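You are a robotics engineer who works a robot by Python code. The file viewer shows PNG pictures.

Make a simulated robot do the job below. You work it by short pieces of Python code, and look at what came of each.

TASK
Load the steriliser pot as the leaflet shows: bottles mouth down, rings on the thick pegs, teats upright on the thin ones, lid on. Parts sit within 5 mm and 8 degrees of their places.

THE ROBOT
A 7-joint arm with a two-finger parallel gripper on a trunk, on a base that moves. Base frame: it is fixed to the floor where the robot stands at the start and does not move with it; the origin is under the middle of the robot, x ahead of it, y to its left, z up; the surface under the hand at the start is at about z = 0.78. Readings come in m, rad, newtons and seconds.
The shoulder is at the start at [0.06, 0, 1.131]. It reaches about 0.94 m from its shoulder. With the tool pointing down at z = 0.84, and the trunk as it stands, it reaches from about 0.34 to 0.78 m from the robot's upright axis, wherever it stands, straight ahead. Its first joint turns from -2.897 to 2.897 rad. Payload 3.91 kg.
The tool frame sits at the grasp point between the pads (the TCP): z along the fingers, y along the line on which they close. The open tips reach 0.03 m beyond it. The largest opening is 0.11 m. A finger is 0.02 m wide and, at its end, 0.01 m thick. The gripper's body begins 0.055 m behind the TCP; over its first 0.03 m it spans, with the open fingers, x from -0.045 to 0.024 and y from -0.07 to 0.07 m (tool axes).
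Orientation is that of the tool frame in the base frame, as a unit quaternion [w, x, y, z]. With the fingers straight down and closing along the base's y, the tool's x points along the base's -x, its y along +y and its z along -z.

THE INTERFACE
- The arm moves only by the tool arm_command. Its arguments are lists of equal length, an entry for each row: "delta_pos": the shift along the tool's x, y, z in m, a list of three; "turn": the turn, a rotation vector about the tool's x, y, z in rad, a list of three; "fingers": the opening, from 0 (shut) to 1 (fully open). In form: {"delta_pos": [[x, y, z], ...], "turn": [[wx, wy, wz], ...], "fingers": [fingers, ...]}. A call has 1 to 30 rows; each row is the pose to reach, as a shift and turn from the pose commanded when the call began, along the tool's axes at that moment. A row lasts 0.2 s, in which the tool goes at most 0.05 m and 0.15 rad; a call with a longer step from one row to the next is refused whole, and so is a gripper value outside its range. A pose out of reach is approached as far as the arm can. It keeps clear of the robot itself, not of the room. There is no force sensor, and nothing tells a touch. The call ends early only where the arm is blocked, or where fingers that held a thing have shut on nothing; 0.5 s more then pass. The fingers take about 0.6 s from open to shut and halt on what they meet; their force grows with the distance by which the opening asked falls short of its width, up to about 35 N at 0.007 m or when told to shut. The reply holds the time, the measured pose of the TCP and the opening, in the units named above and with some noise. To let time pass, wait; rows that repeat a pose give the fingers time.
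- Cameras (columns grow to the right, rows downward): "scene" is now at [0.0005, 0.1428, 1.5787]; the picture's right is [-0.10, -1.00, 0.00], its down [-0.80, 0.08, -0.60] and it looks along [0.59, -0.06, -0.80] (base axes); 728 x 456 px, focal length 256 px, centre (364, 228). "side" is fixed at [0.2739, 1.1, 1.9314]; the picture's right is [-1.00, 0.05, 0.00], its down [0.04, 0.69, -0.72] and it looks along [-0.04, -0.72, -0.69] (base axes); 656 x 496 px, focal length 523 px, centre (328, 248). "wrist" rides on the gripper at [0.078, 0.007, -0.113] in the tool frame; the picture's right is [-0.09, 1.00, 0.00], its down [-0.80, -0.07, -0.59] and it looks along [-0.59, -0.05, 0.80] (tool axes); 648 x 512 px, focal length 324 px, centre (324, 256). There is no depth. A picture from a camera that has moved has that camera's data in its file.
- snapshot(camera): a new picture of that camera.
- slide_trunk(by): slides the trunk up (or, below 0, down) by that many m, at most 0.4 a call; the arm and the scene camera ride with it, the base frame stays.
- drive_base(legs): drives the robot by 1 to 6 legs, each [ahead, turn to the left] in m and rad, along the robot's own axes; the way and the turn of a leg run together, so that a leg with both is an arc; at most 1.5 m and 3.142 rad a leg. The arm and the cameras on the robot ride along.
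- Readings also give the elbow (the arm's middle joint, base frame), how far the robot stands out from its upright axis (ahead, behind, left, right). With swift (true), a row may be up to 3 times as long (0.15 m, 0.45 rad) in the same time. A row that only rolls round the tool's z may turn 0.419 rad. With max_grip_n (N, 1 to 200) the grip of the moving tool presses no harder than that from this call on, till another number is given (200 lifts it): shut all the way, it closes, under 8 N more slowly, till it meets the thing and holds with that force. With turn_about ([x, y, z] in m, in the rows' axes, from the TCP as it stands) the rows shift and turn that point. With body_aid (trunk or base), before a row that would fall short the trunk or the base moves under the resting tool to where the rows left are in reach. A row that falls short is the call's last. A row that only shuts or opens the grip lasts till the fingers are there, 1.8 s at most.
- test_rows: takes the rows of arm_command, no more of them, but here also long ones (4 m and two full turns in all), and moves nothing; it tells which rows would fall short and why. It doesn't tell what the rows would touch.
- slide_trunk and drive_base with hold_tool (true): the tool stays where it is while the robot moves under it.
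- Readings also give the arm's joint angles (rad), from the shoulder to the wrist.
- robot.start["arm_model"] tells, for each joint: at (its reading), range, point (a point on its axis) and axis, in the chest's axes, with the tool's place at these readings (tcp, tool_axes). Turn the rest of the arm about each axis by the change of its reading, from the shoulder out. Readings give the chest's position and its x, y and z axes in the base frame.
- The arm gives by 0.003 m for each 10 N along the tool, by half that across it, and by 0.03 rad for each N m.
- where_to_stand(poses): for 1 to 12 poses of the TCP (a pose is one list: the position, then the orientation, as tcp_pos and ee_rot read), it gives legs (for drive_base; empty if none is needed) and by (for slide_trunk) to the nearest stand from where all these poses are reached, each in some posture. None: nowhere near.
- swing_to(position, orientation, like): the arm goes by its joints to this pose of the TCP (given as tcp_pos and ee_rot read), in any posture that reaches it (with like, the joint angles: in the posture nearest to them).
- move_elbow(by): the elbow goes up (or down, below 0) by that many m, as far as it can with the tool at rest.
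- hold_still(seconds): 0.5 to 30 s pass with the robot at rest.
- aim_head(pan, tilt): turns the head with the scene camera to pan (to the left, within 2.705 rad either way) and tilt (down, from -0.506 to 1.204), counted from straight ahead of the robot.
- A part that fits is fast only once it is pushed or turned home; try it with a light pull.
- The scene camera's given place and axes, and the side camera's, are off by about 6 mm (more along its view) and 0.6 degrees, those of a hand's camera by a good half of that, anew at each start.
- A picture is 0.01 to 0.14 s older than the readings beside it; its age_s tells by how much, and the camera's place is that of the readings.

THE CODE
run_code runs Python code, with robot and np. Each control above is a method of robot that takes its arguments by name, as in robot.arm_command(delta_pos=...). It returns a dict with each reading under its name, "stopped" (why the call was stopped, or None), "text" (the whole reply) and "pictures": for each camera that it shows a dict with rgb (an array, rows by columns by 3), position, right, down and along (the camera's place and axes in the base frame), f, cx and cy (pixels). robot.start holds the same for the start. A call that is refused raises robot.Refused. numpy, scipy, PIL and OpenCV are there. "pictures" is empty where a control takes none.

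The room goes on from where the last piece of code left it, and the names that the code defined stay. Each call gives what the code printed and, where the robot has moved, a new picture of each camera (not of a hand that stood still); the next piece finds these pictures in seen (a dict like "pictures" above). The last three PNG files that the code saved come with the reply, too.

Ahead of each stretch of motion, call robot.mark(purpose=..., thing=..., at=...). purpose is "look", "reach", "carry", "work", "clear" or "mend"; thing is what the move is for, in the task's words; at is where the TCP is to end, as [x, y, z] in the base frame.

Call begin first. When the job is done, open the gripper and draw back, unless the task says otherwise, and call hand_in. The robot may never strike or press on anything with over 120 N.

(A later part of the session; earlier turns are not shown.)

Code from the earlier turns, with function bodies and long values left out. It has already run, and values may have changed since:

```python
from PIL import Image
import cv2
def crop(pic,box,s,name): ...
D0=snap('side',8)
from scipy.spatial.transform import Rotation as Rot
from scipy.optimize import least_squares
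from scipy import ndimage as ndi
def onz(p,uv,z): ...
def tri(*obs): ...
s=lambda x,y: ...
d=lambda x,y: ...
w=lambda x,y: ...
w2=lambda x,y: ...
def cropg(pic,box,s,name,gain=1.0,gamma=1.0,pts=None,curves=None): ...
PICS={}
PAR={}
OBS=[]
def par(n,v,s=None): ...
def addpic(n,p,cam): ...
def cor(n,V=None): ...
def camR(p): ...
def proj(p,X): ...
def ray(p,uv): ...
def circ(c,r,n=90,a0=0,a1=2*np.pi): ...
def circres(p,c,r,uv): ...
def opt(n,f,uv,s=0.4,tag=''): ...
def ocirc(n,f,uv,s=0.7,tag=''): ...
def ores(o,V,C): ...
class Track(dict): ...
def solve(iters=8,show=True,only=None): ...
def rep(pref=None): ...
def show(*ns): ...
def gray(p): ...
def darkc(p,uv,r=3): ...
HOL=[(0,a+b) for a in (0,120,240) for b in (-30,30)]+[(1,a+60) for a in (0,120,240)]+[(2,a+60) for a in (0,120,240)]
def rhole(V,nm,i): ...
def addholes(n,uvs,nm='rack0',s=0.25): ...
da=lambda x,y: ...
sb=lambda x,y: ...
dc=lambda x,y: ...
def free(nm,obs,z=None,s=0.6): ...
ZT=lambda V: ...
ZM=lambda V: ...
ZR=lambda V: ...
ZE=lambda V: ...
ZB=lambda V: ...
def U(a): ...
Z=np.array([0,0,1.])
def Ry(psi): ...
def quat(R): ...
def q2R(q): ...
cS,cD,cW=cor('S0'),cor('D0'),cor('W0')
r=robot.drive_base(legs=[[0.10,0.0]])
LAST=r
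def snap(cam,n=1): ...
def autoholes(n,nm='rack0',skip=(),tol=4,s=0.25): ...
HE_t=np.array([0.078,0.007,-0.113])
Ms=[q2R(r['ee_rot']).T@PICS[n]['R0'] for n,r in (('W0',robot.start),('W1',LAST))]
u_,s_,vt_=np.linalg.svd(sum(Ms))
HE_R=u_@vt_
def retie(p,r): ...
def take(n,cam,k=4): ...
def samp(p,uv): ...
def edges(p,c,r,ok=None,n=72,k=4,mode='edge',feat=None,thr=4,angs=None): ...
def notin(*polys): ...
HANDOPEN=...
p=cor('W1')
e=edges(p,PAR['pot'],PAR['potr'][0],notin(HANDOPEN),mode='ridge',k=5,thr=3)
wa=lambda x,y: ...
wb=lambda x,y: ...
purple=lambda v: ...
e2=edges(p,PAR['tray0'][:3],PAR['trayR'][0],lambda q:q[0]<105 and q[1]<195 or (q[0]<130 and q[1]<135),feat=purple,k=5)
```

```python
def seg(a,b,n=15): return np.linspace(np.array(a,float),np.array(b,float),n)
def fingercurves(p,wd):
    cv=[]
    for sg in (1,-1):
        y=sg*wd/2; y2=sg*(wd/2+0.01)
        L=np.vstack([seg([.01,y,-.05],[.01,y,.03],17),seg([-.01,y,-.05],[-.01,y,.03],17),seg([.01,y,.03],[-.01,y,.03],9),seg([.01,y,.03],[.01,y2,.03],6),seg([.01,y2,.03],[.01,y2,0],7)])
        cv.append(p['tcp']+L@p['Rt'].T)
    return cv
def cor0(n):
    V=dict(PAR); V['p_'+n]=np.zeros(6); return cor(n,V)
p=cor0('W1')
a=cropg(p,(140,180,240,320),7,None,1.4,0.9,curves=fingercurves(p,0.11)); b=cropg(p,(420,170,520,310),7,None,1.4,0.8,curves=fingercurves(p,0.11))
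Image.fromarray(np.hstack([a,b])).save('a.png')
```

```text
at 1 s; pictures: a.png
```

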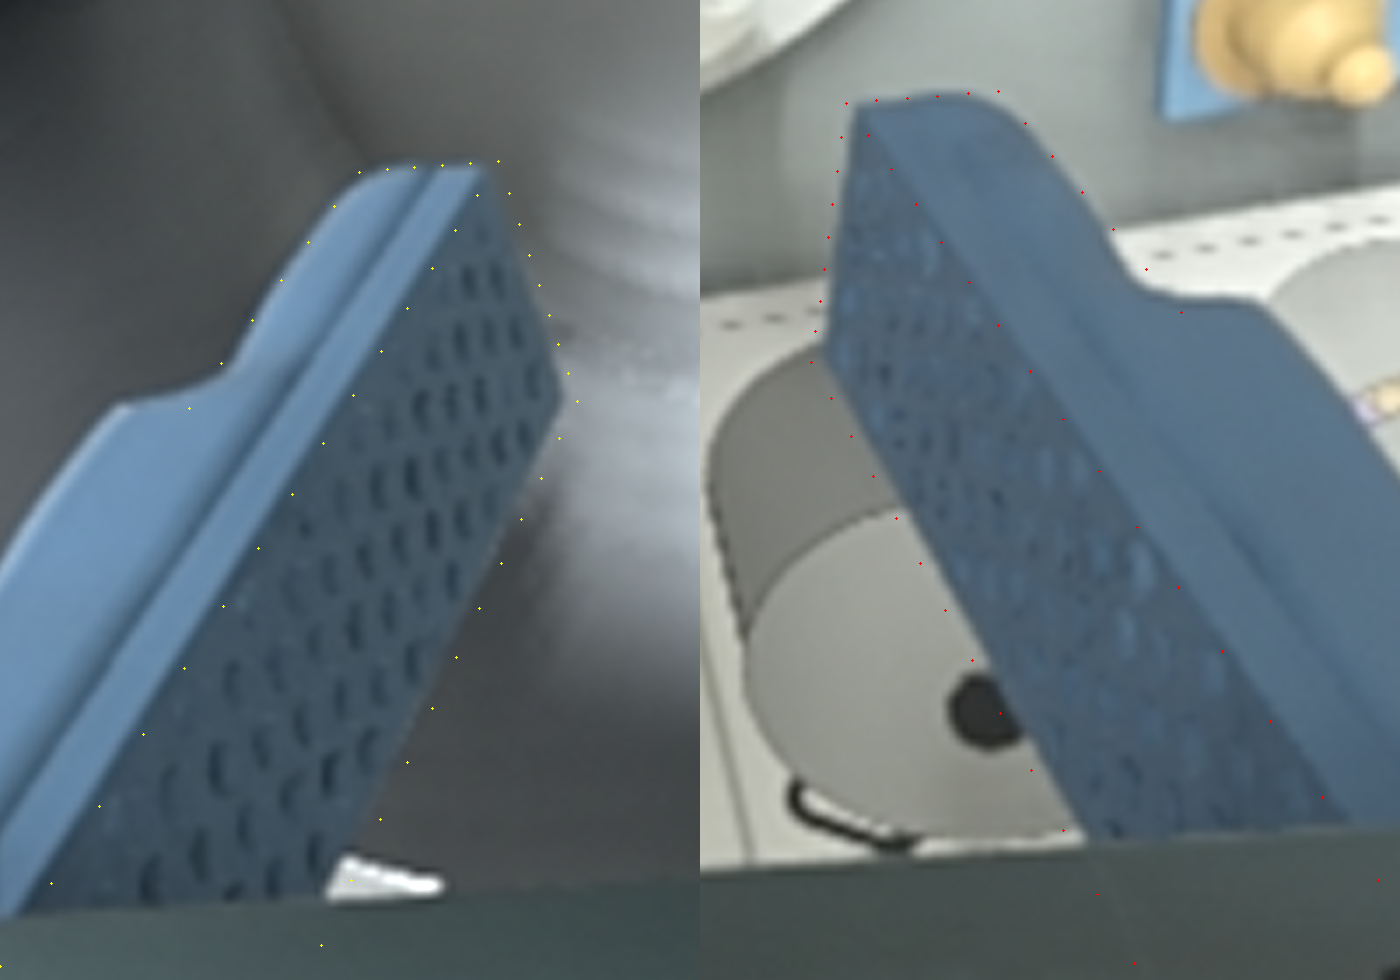

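```python
PF=dict(PICS['W1']); addpic('F',PF,'wrist'); par('p_F',np.zeros(6),1e-6); par('fh',[0.0],0.0006)
def tp(L): return PF['tcp']+PF['Rt']@np.array(L)
for sx,sy,u in [(1,-1,(209.0,203.9)),(-1,-1,(220.7,237.5)),(1,1,(442.2,184.8)),(-1,1,(437.8,220.0))]:
    opt('F',lambda V,sx=sx,sy=sy:tp([.01*sx,sy*(0.055+V['fh'][0]),.03]),u,0.7,'fing')
solve(4,False); show('c_wrist','fh','zt','rack0','pot')
CMD=dict(p=np.array([0.5028,0.1436,1.1061]),R=Ry(0),psi=0.0,w=0.11)
def plan(wps,v=0.2,acc=0.45,vend=None,slow=0.03,v0=None,slow0=0.02,rad=0.05,wmax=0.66):
    """wps: (pos, psi or None, width or None[, corner radius]); None = blend between neighbours"""
    Pp=[CMD['p']]+[np.array(x[0],float) for x in wps]; n=len(Pp)
    pts=[Pp[0]]; key=[0]
    def line(a,b):
        m=max(2,int(np.linalg.norm(b-a)/0.0005)); return list(np.linspace(a,b,m+1)[1:])
    cur=Pp[0]
    for i in range(1,n-1):
        a=Pp[i]-cur; b=Pp[i+1]-Pp[i]; la,lb=np.linalg.norm(a),np.linalg.norm(b)
        rr=wps[i-1][3] if len(wps[i-1])>3 else rad; rr=rr if isinstance(rr,tuple) else (rr,rr)
        ra=min(rr[0],la*0.999); rb=min(rr[1],lb*(0.999 if i==n-2 else 0.5))
        A=Pp[i]-a/la*ra; B=Pp[i]+b/lb*rb; pts+=line(cur,A)
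        m=max(4,int((ra+rb)/0.0005)); t=np.linspace(0,1,m+1)[1:,None]
        key.append(len(pts)-1+m//2); pts+=list((1-t)**2*A+2*t*(1-t)*Pp[i]+t**2*B); cur=B
    pts+=line(cur,Pp[-1]); key.append(len(pts)-1); pts=np.array(pts)
    ds=np.maximum(np.linalg.norm(np.diff(pts,axis=0),axis=1),1e-9); S=np.r_[0,np.cumsum(ds)]
    def chan(first,j):
        ks=[(0,first)]+[(S[key[i+1]],x[j]) for i,x in enumerate(wps) if x[j] is not None]
        out=np.full(len(S),float(ks[-1][1]))
        for (s0,a),(s1,b) in zip(ks[:-1],ks[1:]):
            m=(S>=s0)&(S<=s1); t=(S[m]-s0)/(s1-s0); out[m]=a+(b-a)*(0.5*t+0.5*t*t*(3-2*t))
        return out
    ps=chan(CMD['psi'],1); ws=chan(CMD['w'],2)
    vm=np.full(len(S),v); dp=np.abs(np.diff(np.radians(ps)))/ds; dp=np.maximum(np.r_[dp,0],np.r_[0,dp]); vm=np.minimum(vm,wmax/np.maximum(dp,1e-6))
    if vend: vm[S>S[-1]-slow]=np.minimum(vm[S>S[-1]-slow],vend)
    if v0: vm[S<slow0]=np.minimum(vm[S<slow0],v0)
    vm[0]=vm[-1]=0
    for i in range(1,len(S)): vm[i]=min(vm[i],np.sqrt(vm[i-1]**2+2*acc*ds[i-1]))
    for i in range(len(S)-2,-1,-1): vm[i]=min(vm[i],np.sqrt(vm[i+1]**2+2*acc*ds[i]))
    T=np.r_[0,np.cumsum(2*ds/(vm[1:]+vm[:-1]))]; N=max(1,int(np.ceil(T[-1]/0.2))); tt=np.linspace(0,T[-1],N+1)[1:]
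    return [(np.array([np.interp(t,T,pts[:,k]) for k in range(3)]),float(np.interp(t,T,ps)),float(np.interp(t,T,ws))) for t in tt]
TILT=np.eye(3)
def torows(tr,tilt=None):
    R=CMD['R']; N=len(tr); Rs=[]
    t0=Rot.from_matrix(R@Ry(CMD['psi']).T).as_rotvec(); t1=t0 if tilt is None else np.array(tilt,float)
    for i,(p,ps,w_) in enumerate(tr):
        f=min(1,(i+1)/max(1,N*0.4)); Rs.append(Rot.from_rotvec(t0+(t1-t0)*f).as_matrix()@Ry(ps))
    return dict(delta_pos=[[float(x) for x in R.T@(p-CMD['p'])] for p,_,_ in tr],turn=[[float(x) for x in Rot.from_matrix(R.T@Q).as_rotvec()] for Q in Rs],fingers=[float(np.clip(w_/0.11,0,1)) for _,_,w_ in tr]),Rs[-1]
def run(tr,tilt=None,test=True,**kw):
    global LAST
    assert len(tr)<=30,len(tr)
    rows,Re=torows(tr,tilt)
    if test:
        t=robot.test_rows(**rows)['text']
        if OKTXT is None or t!=OKTXT and not t.startswith(OKTXT): print('TEST:',t); assert OKTXT is None
    r=robot.arm_command(**rows,**kw); LAST=r
    CMD.update(p=tr[-1][0].copy(),psi=tr[-1][1],w=tr[-1][2],R=Re)
    e=Rot.from_matrix(q2R(r['ee_rot'])@Re.T).as_rotvec()
    print('rows',len(tr),'t',r['time'],'tcp',r['tcp_pos'],'err mm',((np.array(r['tcp_pos'])-CMD['p'])*1e3).round(1),'rot',e.round(4),'w',r['width'],'stopped',r['stopped'])
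    if r['stopped']: print(r['text']); raise RuntimeError('stopped')
    return r
OKTXT=None
def go(wps,tilt=None,grip=None,**kw):
    return run(plan(wps,**kw),tilt,**({} if grip is None else dict(max_grip_n=grip)))
def fingers(w_,**kw): return run([(CMD['p'].copy(),CMD['psi'],w_)],test=False,**kw)
def mark(pu,th,at): robot.mark(purpose=pu,thing=th,at=[float(x) for x in at])
c=PAR['rack0'][:2]
tr=plan([(np.r_[c,1.04],14,0.04,(0.08,0.05)),(np.r_[c,0.98],14,0.04)])
for x in tr: print(x)
t=robot.test_rows(**torows(tr)[0]); print(t)
```

```text
c_wrist [ 0.0002 -0.0004  0.002   0.0034 -0.0058 -0.002 ] +- [0.0004 0.0005 0.0014 0.0022 0.0022 0.0021]
fh [0.0006] +- [0.0005]
zt [0.7799] +- [0.0027]
rack0 [0.5406 0.2301 0.7915 0.4689] +- [0.0013 0.0008 0.0025 0.0026]
pot [0.5965 0.0202 0.9482] +- [0.0014 0.0009 0.0019]
(array([0.5052, 0.1492, 1.1018]), 0.6080141653234242, 0.10695992917338287)
(array([0.5126, 0.166 , 1.089 ]), 3.4246653791427413, 0.0928766731042863)
(array([0.5237, 0.1914, 1.0677]), 9.171452960149896, 0.06414273519925051)
(array([0.5335, 0.2139, 1.0409]), 13.830261440638921, 0.040848692796805385)
(array([0.5395, 0.2278, 1.0096]), 14.0, 0.04)
(array([0.5406, 0.2301, 0.9875]), 14.0, 0.04)
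(array([0.5406, 0.2301, 0.98  ]), 14.0, 0.04)
{'stopped': None, 'text': 'every row is in reach', 'every row is in reach': '', 'pictures': {}}
at 1 s; pictures: scene, wrist, side
```

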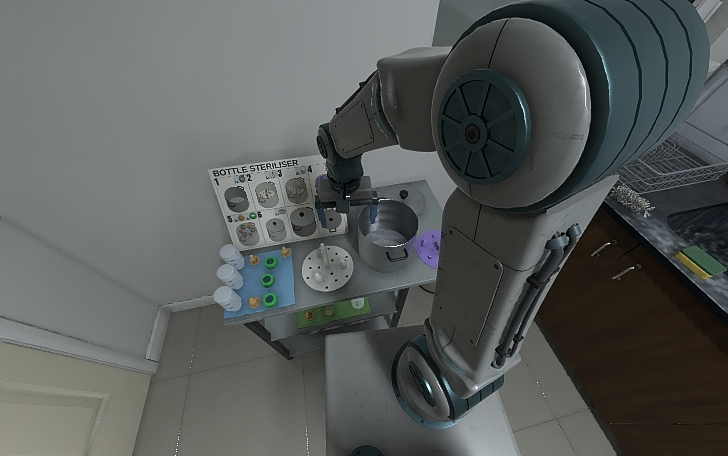

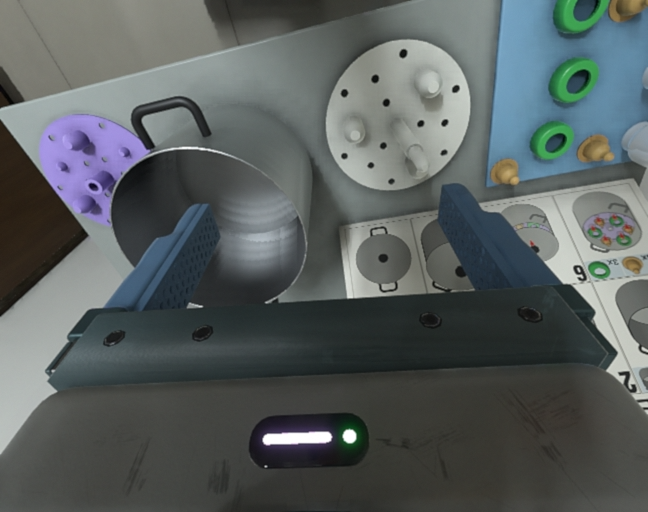

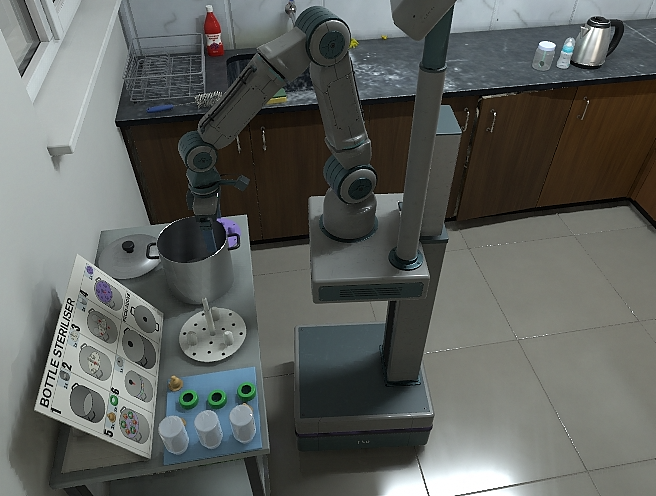

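```python
OKTXT='every row is in reach'
mark('reach','white bottle rack',np.r_[c,0.902])
run(tr)
take('W2','wrist'); autoholes('W2')
p=cor('W2'); r=PAR['rack0']
cv=[circ(r[:3],PAR['rackR'][0]),circ(r[:3],0.008,20),circ(r[:3]+Z*PAR['post'][0],0.008,20),circ(r[:3]+Z*PAR['post'][1],0.005,20)]
for k in range(3):
    cc=r[:3]+0.054*U(r[3]+k*2*np.pi/3); cv+=[circ(cc,0.012,20),circ(cc+Z*0.04,0.005,12)]
cropg(p,(180,0,440,240),4,'a.png',curves=cv)
```

```text
rows 7 t 3.2 tcp [0.5415, 0.2304, 0.981] err mm [0.9 0.3 1. ] rot [-0.002  -0.0002  0.0044] w 0.0408 stopped None
W2 [(0, array([-0.6,  1.9])), (1, array([-1.1,  2.1])), (2, array([-1.3,  2.6])), (3, array([-1.3,  2.8])), (4, array([-0.9,  3.2])), (5, array([-0.4,  2.6])), (6, array([-1.1,  2.5])), (7, array([-1. ,  2.8])), (8, array([-0.6,  2.4])), (9, array([-1.1,  2.4])), (10, array([-1. ,  2.9])), (11, array([-0.7,  2.6]))]
at 3 s; pictures: scene, wrist, side, a.png
```

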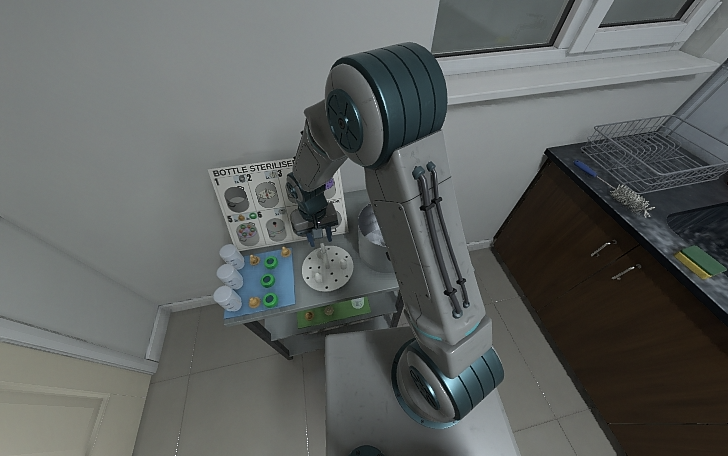

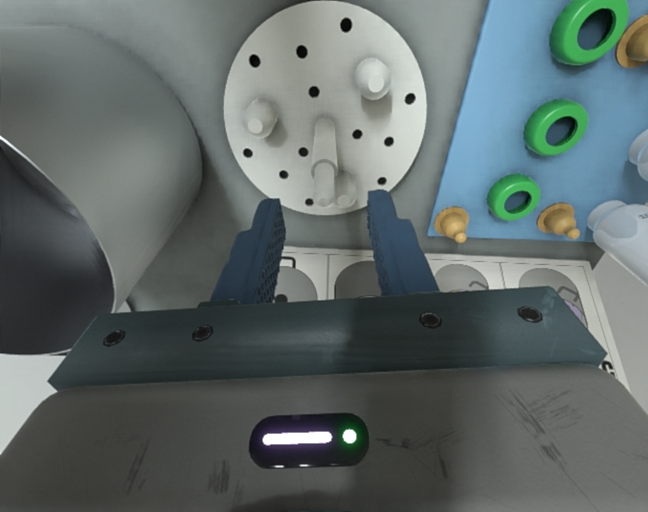

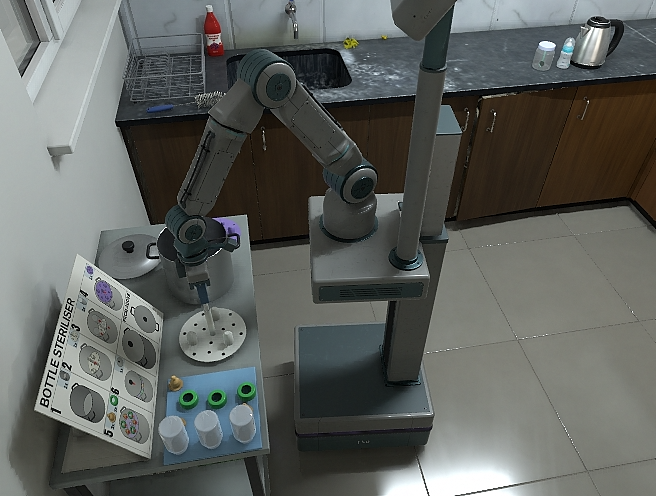

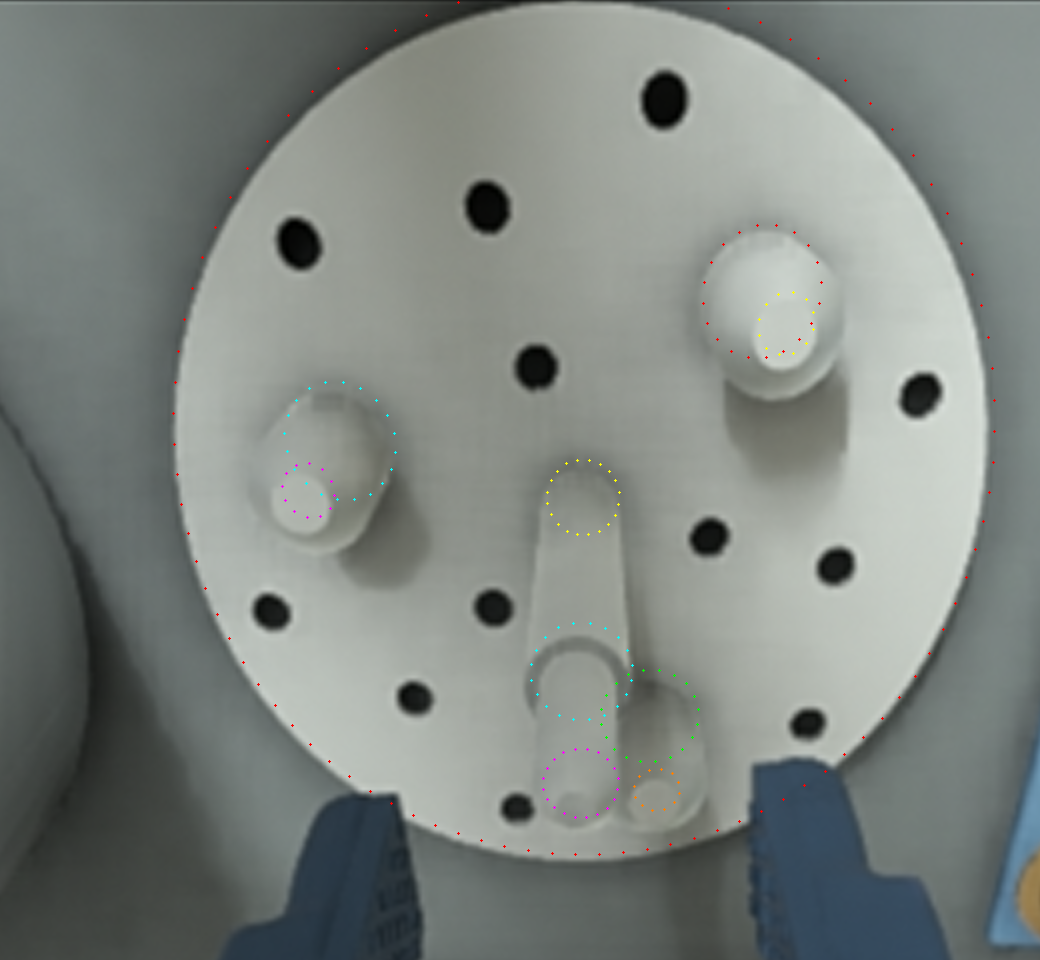

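```python
AM=robot.start['arm_model']
def fk(r):
    q=np.array(r['joint angles'])-AM['at']; p=np.array(AM['tcp']); R=np.array(AM['tool_axes']).T
    for i in range(6,-1,-1):
        a=np.array(AM['axis'][i]); a/=np.linalg.norm(a); Q=Rot.from_rotvec(a*q[i]).as_matrix(); o=np.array(AM['point'][i]); p=o+Q@(p-o); R=Q@R
    Cx=np.array(r['chest axes']).T
    return np.array(r['chest position'])+Cx@p,Cx@R
pf,Rf=fk(LAST); print(LAST['text']); print('fk',pf,Rot.from_matrix(Rf@CMD['R'].T).as_rotvec())
g=PICS['W2']['given']; print('given',g[0]-PICS['W2']['position'],Rot.from_matrix(g[1]@(CMD['R']@HE_R).T).as_rotvec())
OBS[:]=[o for o in OBS if o['tag'] not in('rackR',)]
lum=lambda v:v.mean(-1)
e=edges(cor('W2'),PAR['rack0'][:3],PAR['rackR'][0],lambda q:q[1]<180,feat=lum,k=5); ocirc('W2',lambda V:(V['rack0'][:3],V['rackR'][0]),e,0.6,'rackR')
wc=lambda x,y:(180+x/4,y/4)
par('peg',[0.054,0.04])
for k,u in [(1,wc(785,334)),(2,wc(301,504)),(0,wc(653,800))]:
    opt('W2',lambda V,k=k:V['rack0'][:3]+V['peg'][0]*U(V['rack0'][3]+k*2*np.pi/3)+Z*V['peg'][1],u,0.5,'peg')
par('postr',[0.008])
ocirc('W2',lambda V:(V['rack0'][:3]+Z*V['post'][0],V['postr'][0]),[wc(526,688),wc(540,651),wc(577,636),wc(615,651),wc(630,688)],0.5,'post')
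opt('W2',lambda V:V['rack0'][:3]+[0,0,V['post'][1]],wc(574,806),0.5,'post')
solve(5)
show('c_wrist','p_W0','p_W1','p_W2','zt','math','rack0','rackR','post','postr','peg','pot','potr')
cropg(cor('W2'),(420,0,648,270),4,'a.png')
```

```text
time: 3.2
tcp_pos: [0.5415, 0.2304, 0.981]
ee_rot: [0.0, -0.124, 0.992, -0.001]
width: 0.0408
joint angles: [-0.464, 0.485, 0.096, 2.04, -0.079, 0.618, 0.367]
elbow: [0.3465, 0.0963, 1.4499]
joints allow a turn about the tool's z of: [3.665, -4.189]
trunk travel left (down, up): [-0.576, 0.034]
robot x, y, heading: [0.0988, -0.0035, -0.003]
stands out: [0.5, 0.25, 0.29, 0.258]
chest position: [0.1001, -0.0001, 1.1305]
chest axes: [[1.0, 0.0002, 0.0], [-0.0002, 1.0, -0.0001], [0.0, 0.0001, 1.0]]
head pan, tilt: [-0.096, 0.93]
fk [0.5403 0.2293 0.9812] [ 0.0001 -0.0022  0.0023]
given [-0.0028  0.0005  0.0007] [-0.0018  0.0005  0.0012]
W0/holes 0.09; D0/holes 0.08; S0/holes 0.07; S0/tc1 0.67; D0/tc1 0.37; S0/tc3 0.61; D0/tc3 0.50; S0/mc1 0.23; D0/mc1 0.13; W0/mc1 0.02; S0/mc2 0.50; D0/mc2 0.24; S0/mc3 0.48; D0/mc3 0.28; S0/ring1 0.41; D0/ring1 0.10; W0/ring1 0.08; S0/ring2 0.33; D0/ring2 0.24; W0/ring2 0.26; S0/ring3 0.31; D0/ring3 0.13; W0/ring3 0.09; S0/teat1 0.35; W0/teat1 0.10; S0/teat2 0.04; W0/teat2 0.09; S0/teat3 0.38; D0/teat3 0.10; S0/knob 0.23; D0/knob 0.22; D0/rim 0.38; S0/rim 0.26; W0/rim 0.75; W0/post 0.56; D0/post 0.26; D0/b1 0.34; D0/b2 0.32; D0/b3 0.23; S0/b1 0.59; S0/b2 0.68; S0/b3 0.90; S0/trayR 0.40; W0/trayR 0.32; D0/trayR 0.23; S0/hub 0.17; W0/hub 0.25; D0/lid 0.33; S0/lid 0.36; D0/potb 0.33; S0/potb 0.20; W0/potb 0.53; W1/holes 0.09; S1/holes 0.08; W1/rim 0.15; W1/hub 0.32; W1/mc3 0.10; W1/teat 0.09; W1/ring 0.14; W1/trayR 0.24; F/fing 0.57; W2/holes 0.14; W2/rackR 0.15; W2/peg 0.32; W2/post 0.19
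c_wrist [ 0.0004 -0.0007  0.002   0.001  -0.0072 -0.0002] +- [0.0003 0.0004 0.0014 0.0019 0.0016 0.0019]
p_W0 [ 0.0001  0.0002  0.0002 -0.001  -0.0003 -0.0008] +- [0.0003 0.0003 0.0003 0.0009 0.0009 0.0009]
p_W1 [-0.0002  0.0003 -0.     -0.0002 -0.0001  0.    ] +- [0.0003 0.0003 0.0003 0.0009 0.0009 0.0009]
p_W2 [ 0.0002 -0.0005 -0.0001  0.0013  0.0001  0.0006] +- [0.0004 0.0003 0.0004 0.001  0.0009 0.001 ]
zt [0.7795] +- [0.0022]
math [0.0034] +- [0.0013]
rack0 [0.5424 0.23   0.7911 0.4676] +- [0.001  0.0004 0.0018 0.0024]
rackR [0.0891] +- [0.0004]
post [0.1036 0.1446] +- [0.001 0.001]
postr [0.0083] +- [0.0002]
peg [0.0548 0.0399] +- [0.0003 0.0009]
pot [0.5975 0.0197 0.9482] +- [0.0012 0.0007 0.0016]
potr [0.0954 0.0959] +- [0.0004 0.0011]
at 3 s; pictures: a.png
```

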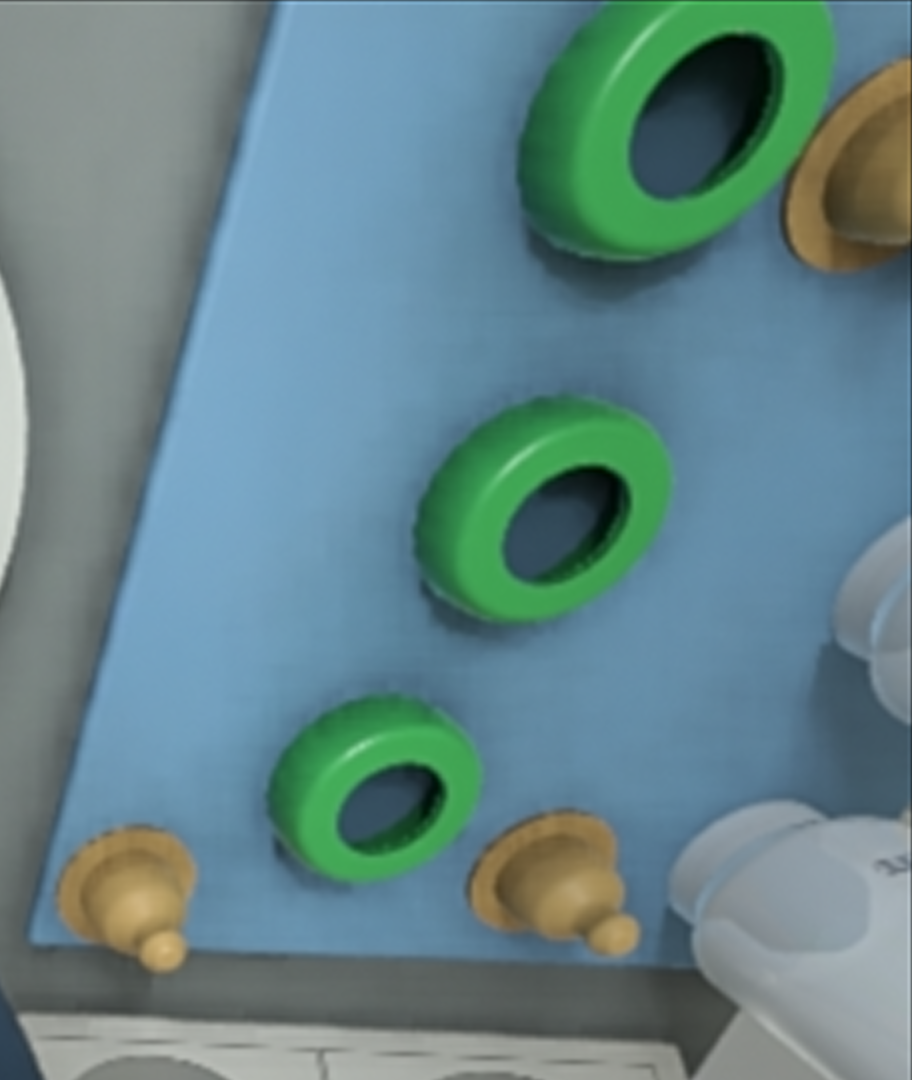

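```python
def retie(p,r):
    if 'given' not in p: p['given']=(p['position'],np.array([p['right'],p['down'],p['along']]).T)
    u_,s_,vt_=np.linalg.svd(q2R(r['ee_rot'])+fk(r)[1]+p['given'][1]@HE_R.T); R=u_@vt_
    p['tcp']=np.array(r['tcp_pos']); p['Rt']=R; p['reading']=r
    p['position']=p['tcp']+R@HE_t; p['R0']=R@HE_R; p['right'],p['down'],p['along']=p['R0'].T
    par('p_'+p['name'],np.zeros(6),[.0004]*3+[.0012]*3)
retie(PICS['W2'],LAST)
we=lambda x,y:(420+x/4,y/4)
opt('W2',lambda V:np.r_[V['mc3'],ZM(V)],we(29,944),0.6,'mc3')
opt('W2',lambda V:np.r_[V['teat3'],ZE(V)],we(163,951),0.5,'teat'); opt('W2',lambda V:np.r_[V['teat2'],ZE(V)],we(614,935),0.5,'teat')
c=PAR['rack0'][:2]-[0.0005,0.0002]
mark('reach','white bottle rack',np.r_[c,0.900])
go([(np.r_[c,0.900],14,0.04)],v=0.15)
take('W3','wrist'); autoholes('W3',tol=5)
fingers(0.0,max_grip_n=30)
take('W4','wrist')
```

```text
rows 5 t 4.7 tcp [0.5422, 0.2291, 0.9019] err mm [ 0.3 -0.7  1.9] rot [-0.002  -0.0002  0.0024] w 0.0408 stopped None
W3 [(0, array([-0.1,  0.8])), (1, array([ 2.2, -2.2])), (2, array([0.2, 0.7])), (3, array([0.2, 0.1])), (4, array([-0.2,  0.3])), (5, array([-0.2,  0.7])), (6, array([0.3, 0.6])), (7, array([0. , 0.5])), (9, array([0.2, 0.8])), (10, array([-0. ,  0.7])), (11, array([-0.1,  0.7]))]
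rows 1 t 5.9 tcp [0.5424, 0.2296, 0.9015] err mm [ 0.5 -0.2  1.5] rot [-0.002  -0.0002  0.0024] w 0.0164 stopped None
at 6 s; pictures: scene, wrist, side
```

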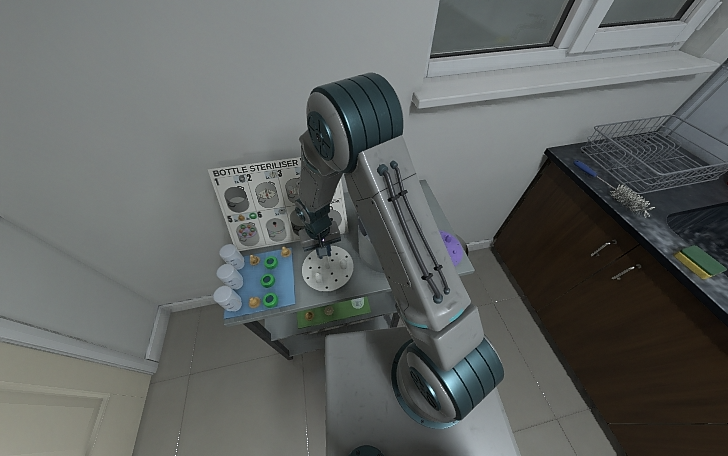

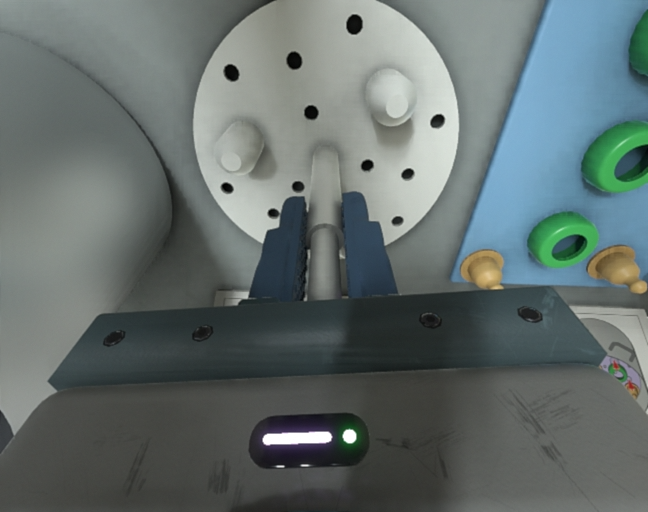

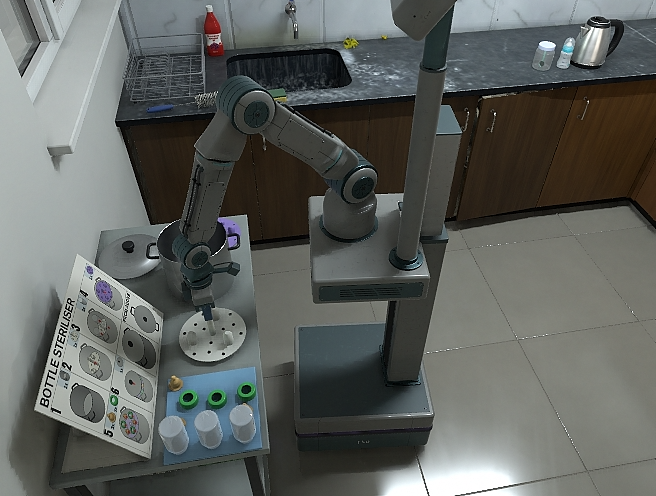

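```python
def prune(n,thr=1.5):
    C={n:cor(n)}
    OBS[:]=[o for o in OBS if not(o['pic']==n and o['k']=='p' and np.linalg.norm(ores(o,PAR,C))>thr)]
prune('W3'); solve(3,False); show('c_wrist','zt','rack0','pot','potr')
def rackpose(p,c0,yaw0,use=range(12),tol=5):
    L=np.array([PAR['rackr'][k]*U(np.radians(a)) for k,a in HOL]); x=np.r_[c0,0,0,yaw0]
    mod=lambda x:x[:3]+(Rot.from_rotvec([x[3],x[4],0])*Rot.from_rotvec([0,0,x[5]])).apply(L)
    X=mod(x); q=proj(p,X); I=[];UV=[]
    for i in use:
        u=darkc(p,q[i],max(2.3,0.005*p['f']/((X[i]-p['position'])@p['along'])))
        if u is not None and np.linalg.norm(u-q[i])<tol: I.append(i);UV.append(u)
    r=least_squares(lambda x:(proj(p,mod(x))[I]-UV).ravel(),x,loss='soft_l1',f_scale=0.2,x_scale=[.001]*3+[.01]*3)
    print('used',I,'rms',np.sqrt(np.mean(r.fun**2)).round(2),'pose',r.x[:5],np.degrees(r.x[5]).round(1)); return r.x
x=rackpose(cor('W4'),PAR['rack0'][:3],PAR['rack0'][3],use=[1,2,3,4,5,6,7,9,10,11])
off=Rot.from_euler('z',-20.6,degrees=True).apply(x[:3]-PICS['W4']['tcp']); print(off)
t=PAR['pot'][:2]-off[:2]; p0=CMD['p']
mark('carry','white bottle rack',np.r_[t,0.904])
go([(np.r_[p0[:2],1.115],14,0,(0.06,0.05)),(np.r_[t,1.115],-6.6,0,(0.06,0.025)),(np.r_[t,1.083],-6.6,0)],v=0.18,v0=0.08)
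p=take('W5','wrist'); take('D5','side')
x=rackpose(p,PICS['W5']['tcp']+off,np.radians(6.2),use=[1,2,3,4,5,6,7,9,10,11])
cropg(p,(160,0,490,300),3,'a.png',curves=[circ(PAR['pot'],PAR['potr'][0]),circ(x[:3],PAR['rackR'][0])])
```

```text
c_wrist [ 0.0004 -0.0007  0.0019  0.001  -0.0073 -0.0001] +- [0.0003 0.0004 0.0014 0.0016 0.0016 0.0018]
zt [0.7805] +- [0.002]
rack0 [0.5421 0.2299 0.7922 0.4668] +- [0.0008 0.0004 0.0015 0.0022]
pot [0.5971 0.0199 0.949 ] +- [0.0011 0.0007 0.0015]
potr [0.0953 0.0957] +- [0.0004 0.0011]
used [1, 2, 3, 4, 5, 6, 7, 9, 10, 11] rms 0.07 pose [ 0.5424  0.2296  0.7926 -0.0006 -0.0001] 26.8
[-0.     -0.     -0.1089]
rows 15 t 9.4 tcp [0.5982, 0.0188, 1.083] err mm [ 1.1 -1.1  0. ] rot [ 0.0019 -0.0021  0.0011] w 0.0164 stopped None
used [1, 2, 3, 4, 5, 6, 7, 9, 10, 11] rms 0.08 pose [ 0.5982  0.0191  0.974  -0.     -0.0003] 6.2
at 9 s; pictures: scene, wrist, side, a.png
```

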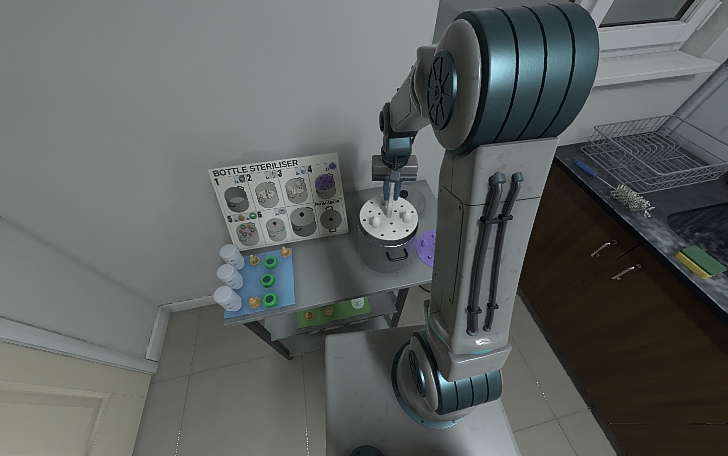

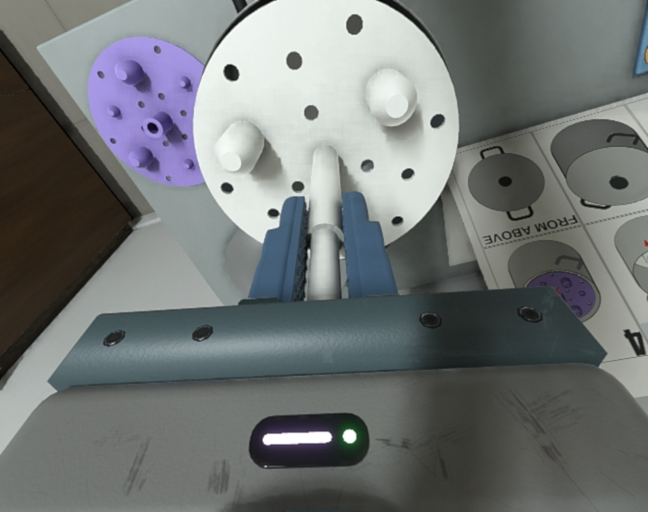

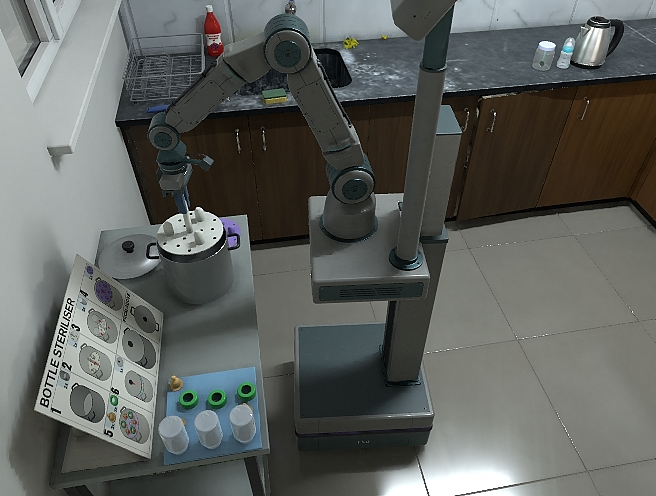

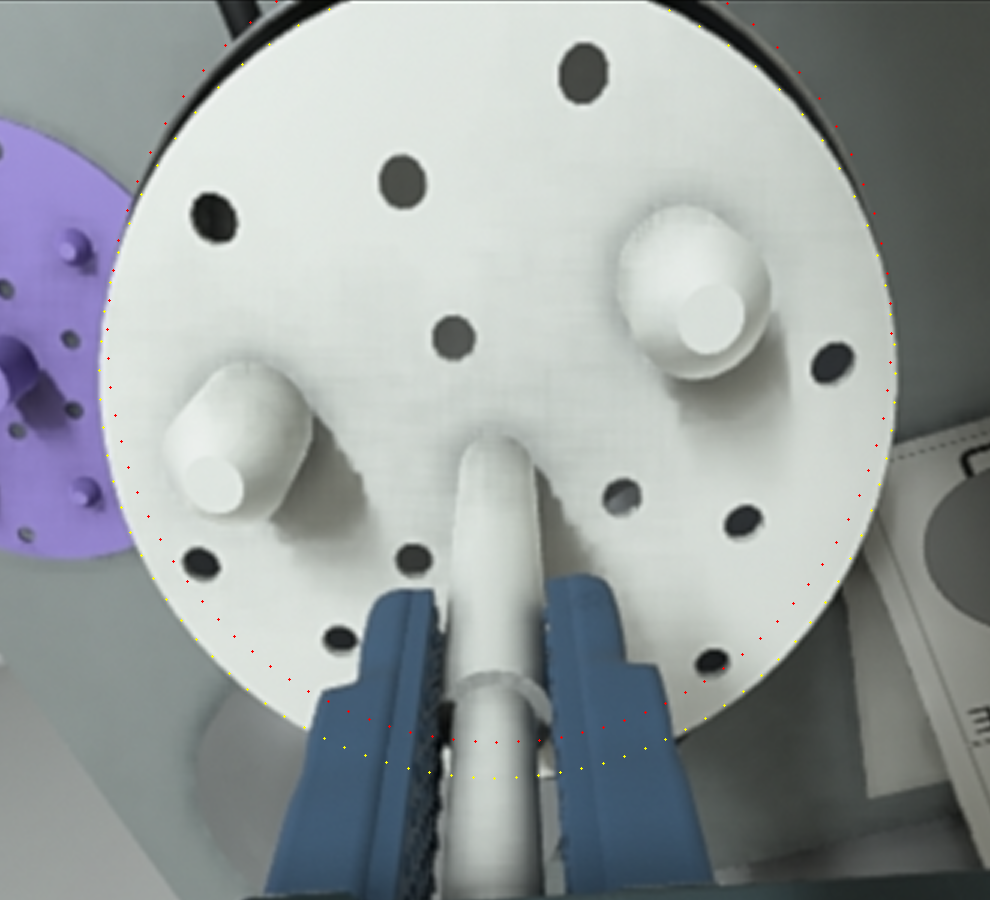

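```python
t=np.array([0.5970,0.0206])
go([(np.r_[t,0.9025],-6.6,0)],v=0.12,vend=0.04,slow=0.015,v0=0.06,slow0=0.03)
p=take('W6','wrist')
x=rackpose(p,PICS['W6']['tcp']+off,np.radians(6.2),use=[1,2,3,4,5,6,7,9,10,11]); print(x[:3]-p['tcp'])
cropg(p,(0,0,648,320),2,'a.png',curves=[circ(PAR['pot'],PAR['potr'][0],200),circ(x[:3],PAR['rackR'][0])])
```

```text
rows 11 t 12.1 tcp [0.5972, 0.0196, 0.9055] err mm [ 0.2 -1.   3. ] rot [-0.0041 -0.0018  0.0011] w 0.0164 stopped None
used [1, 2, 6, 7, 9, 10, 11] rms 0.36 pose [ 0.5971  0.0195  0.7977 -0.0051  0.0063] 6.2
[-0.0001 -0.0001 -0.1078]
at 12 s; pictures: scene, wrist, side, a.png
```

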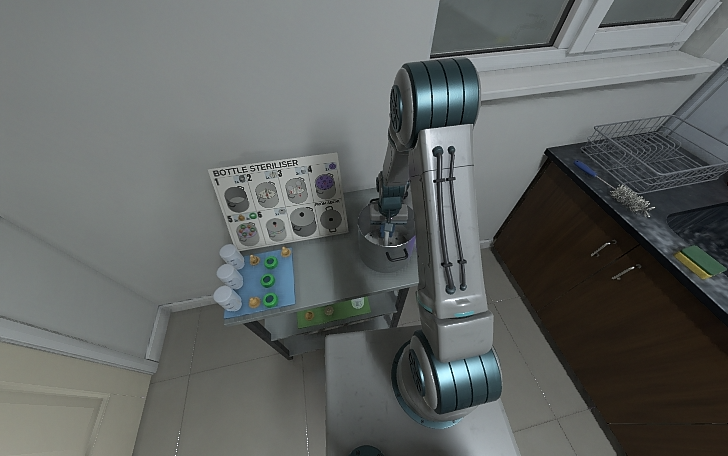

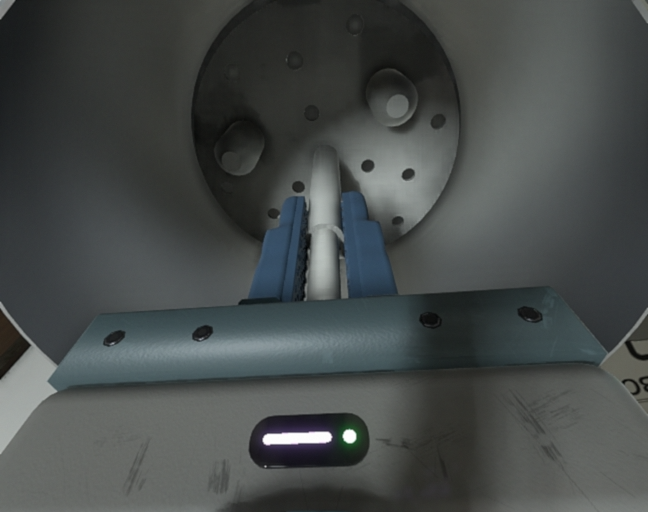

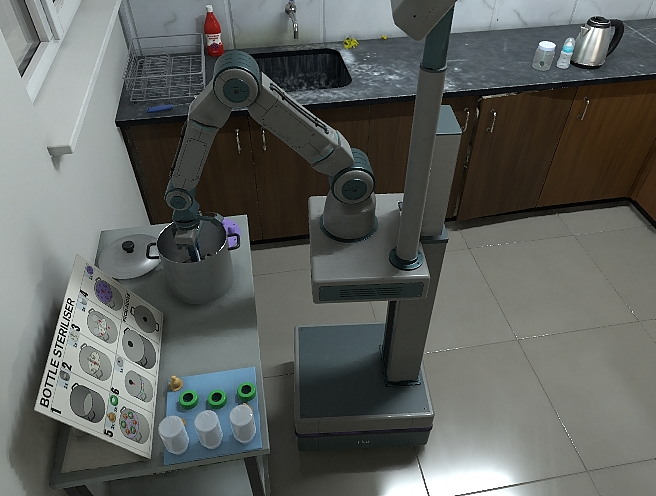

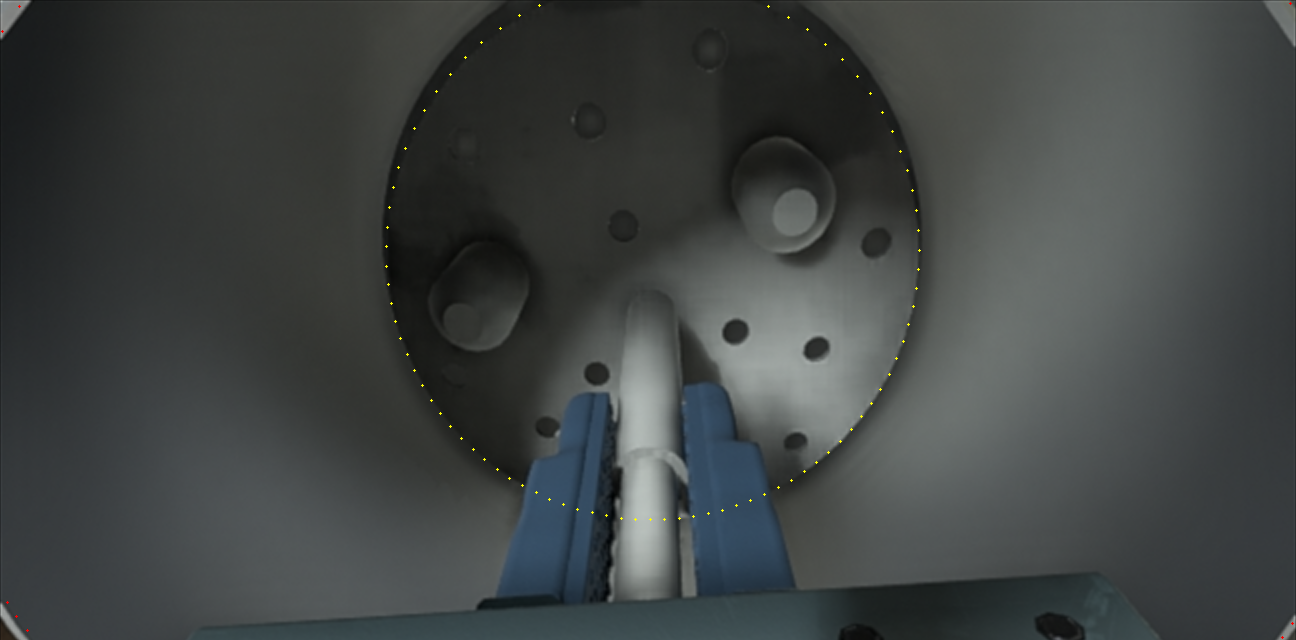

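```python
mark('clear','white bottle rack',CMD['p'])
fingers(0.04)
p=take('W7','wrist')
show('b1','b2','b3','bh','zt','math')
b=PAR['b1']; p0=CMD['p']
mark('reach','bottle',np.r_[b,0.89])
go([(np.r_[p0[:2],1.04],-6.6,0.04,(0.045,0.06)),(np.r_[b,1.0],6.2,0.072,(0.12,0.06)),(np.r_[b,0.927],6.2,0.072)],v=0.22)
p=take('W8','wrist'); take('S8','scene'); take('D8','side')
cropg(p,(160,0,490,300),3,'a.png',curves=[circ(np.r_[PAR[k],ZB(PAR)],PAR['br'][0],60) for k in('b1','b2','b3')])
```

```text
rows 1 t 12.6 tcp [0.597, 0.0199, 0.9018] err mm [ 0.  -0.7 -0.7] rot [-0.0061 -0.0017  0.0011] w 0.0403 stopped None
b1 [0.437  0.5223] +- [0.0012 0.0012]
b2 [0.5111 0.531 ] +- [0.0012 0.0012]
b3 [0.5855 0.54  ] +- [0.0013 0.0013]
bh [0.0966] +- [0.0014]
zt [0.7805] +- [0.002]
math [0.0036] +- [0.0013]
rows 19 t 16.8 tcp [0.438, 0.5226, 0.9271] err mm [1.  0.3 0.1] rot [-0.0001  0.002   0.0039] w 0.0704 stopped None
at 17 s; pictures: scene, wrist, side, a.png
```

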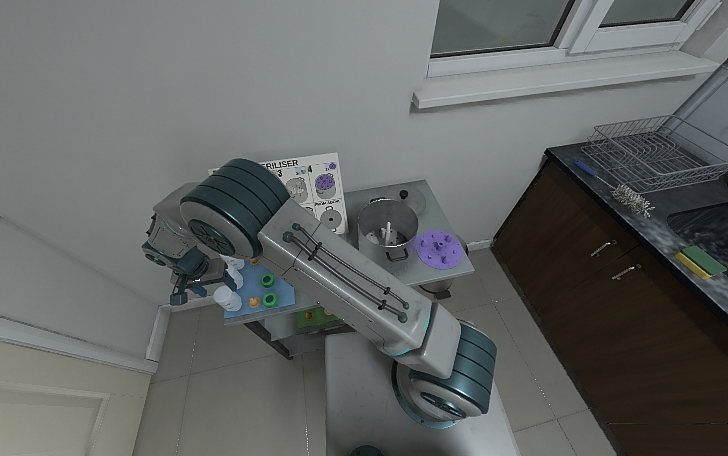

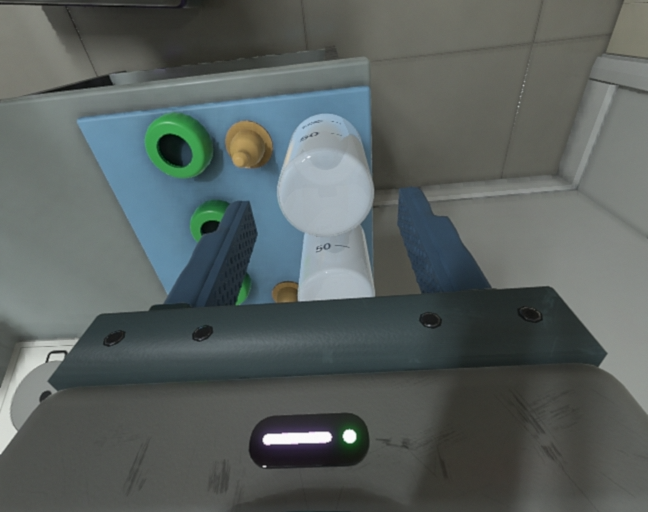

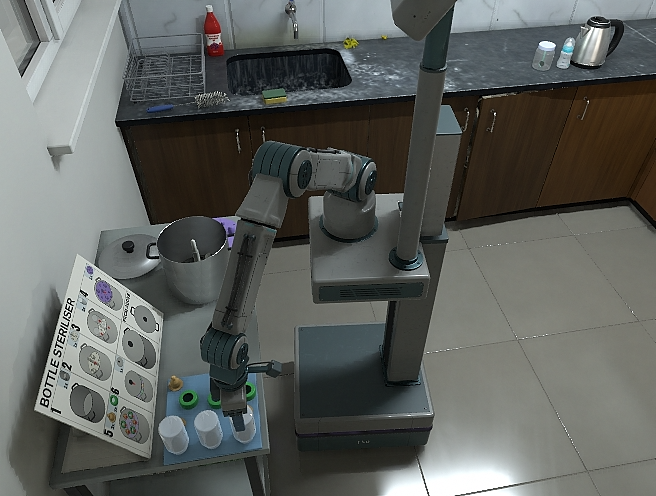

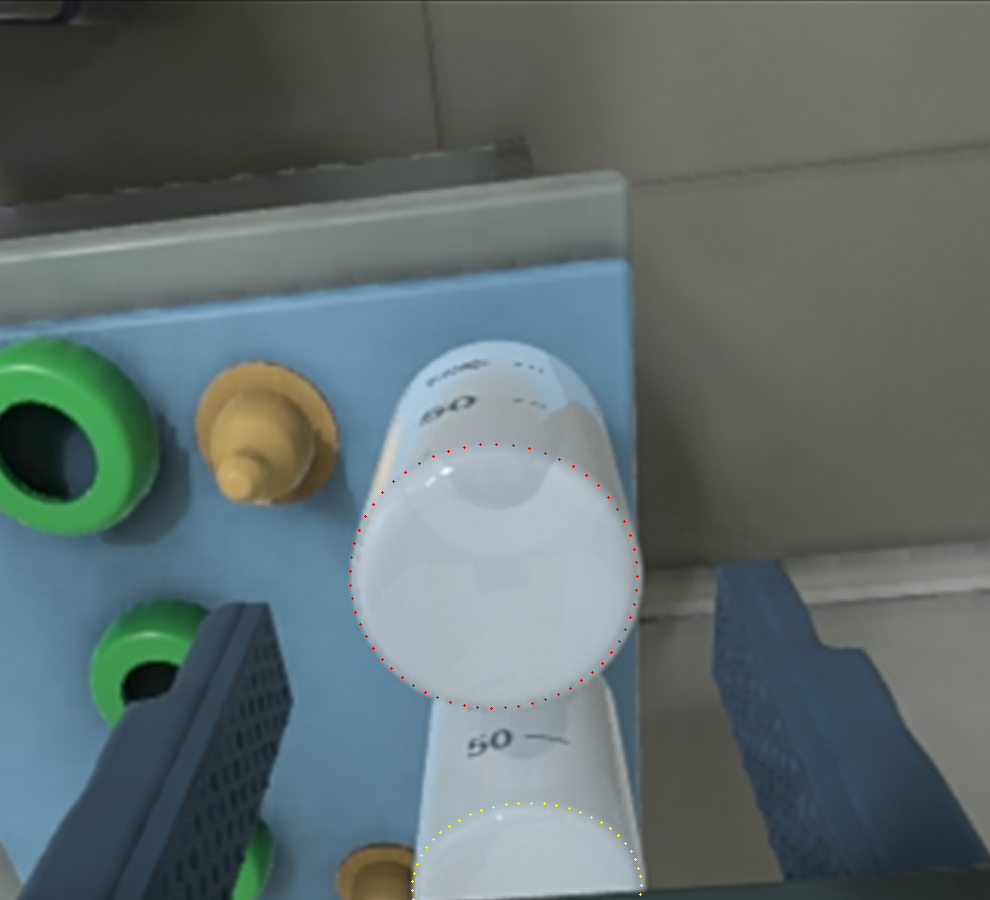

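```python
b=PAR['b1']+[-0.0005,0.0004]
go([(np.r_[b,0.8885],6.2,0.072)],v=0.12)
fingers(0.0,max_grip_n=20)
p=take('W9','wrist'); ZG=LAST['tcp_pos'][2]
p7=cor('W7')
x=rackpose(p7,[0.5972,0.0196,0.7965],np.radians(6.2),use=[2,6,9,10,11])
RK=np.array([0.5972,0.0196,0.7965]); RKY=np.radians(6.2)
def rackcv(c,yaw):
    cv=[circ(c,PAR['rackR'][0]),circ(c+Z*PAR['post'][0],0.0083,20),circ(c+Z*PAR['post'][1],0.0025,10),circ(PAR['pot'],PAR['potr'][0],120)]
    for k in range(3):
        cc=c+0.0548*U(yaw+k*2*np.pi/3); cv+=[circ(cc+Z*0.04,0.0055,16)]
    return cv
cropg(p7,(180,0,480,300),3.5,'a.png',1.5,0.8,curves=rackcv(RK,RKY))
a=cropg(cor('S8'),(350,190,430,270),8,None,1.3,0.8,curves=rackcv(RK,RKY)[1:]); b_=cropg(cor('D8'),(152,205,232,285),8,None,1.3,0.8,curves=rackcv(RK,RKY)[1:4])
Image.fromarray(np.hstack([a,b_])).save('b.png')
```

```text
rows 3 t 17.8 tcp [0.4354, 0.5216, 0.8883] err mm [-1.1 -1.1 -0.2] rot [-0.0001  0.002   0.0039] w 0.0704 stopped None
rows 1 t 19.2 tcp [0.4355, 0.5219, 0.888] err mm [-1.  -0.8 -0.5] rot [-0.004  -0.0002 -0.0002] w 0.0509 stopped None
used [2, 6, 9, 11] rms 0.04 pose [ 0.5972  0.0169  0.7962 -0.0028  0.0004] 5.9
at 19 s; pictures: scene, wrist, side, a.png, b.png
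```

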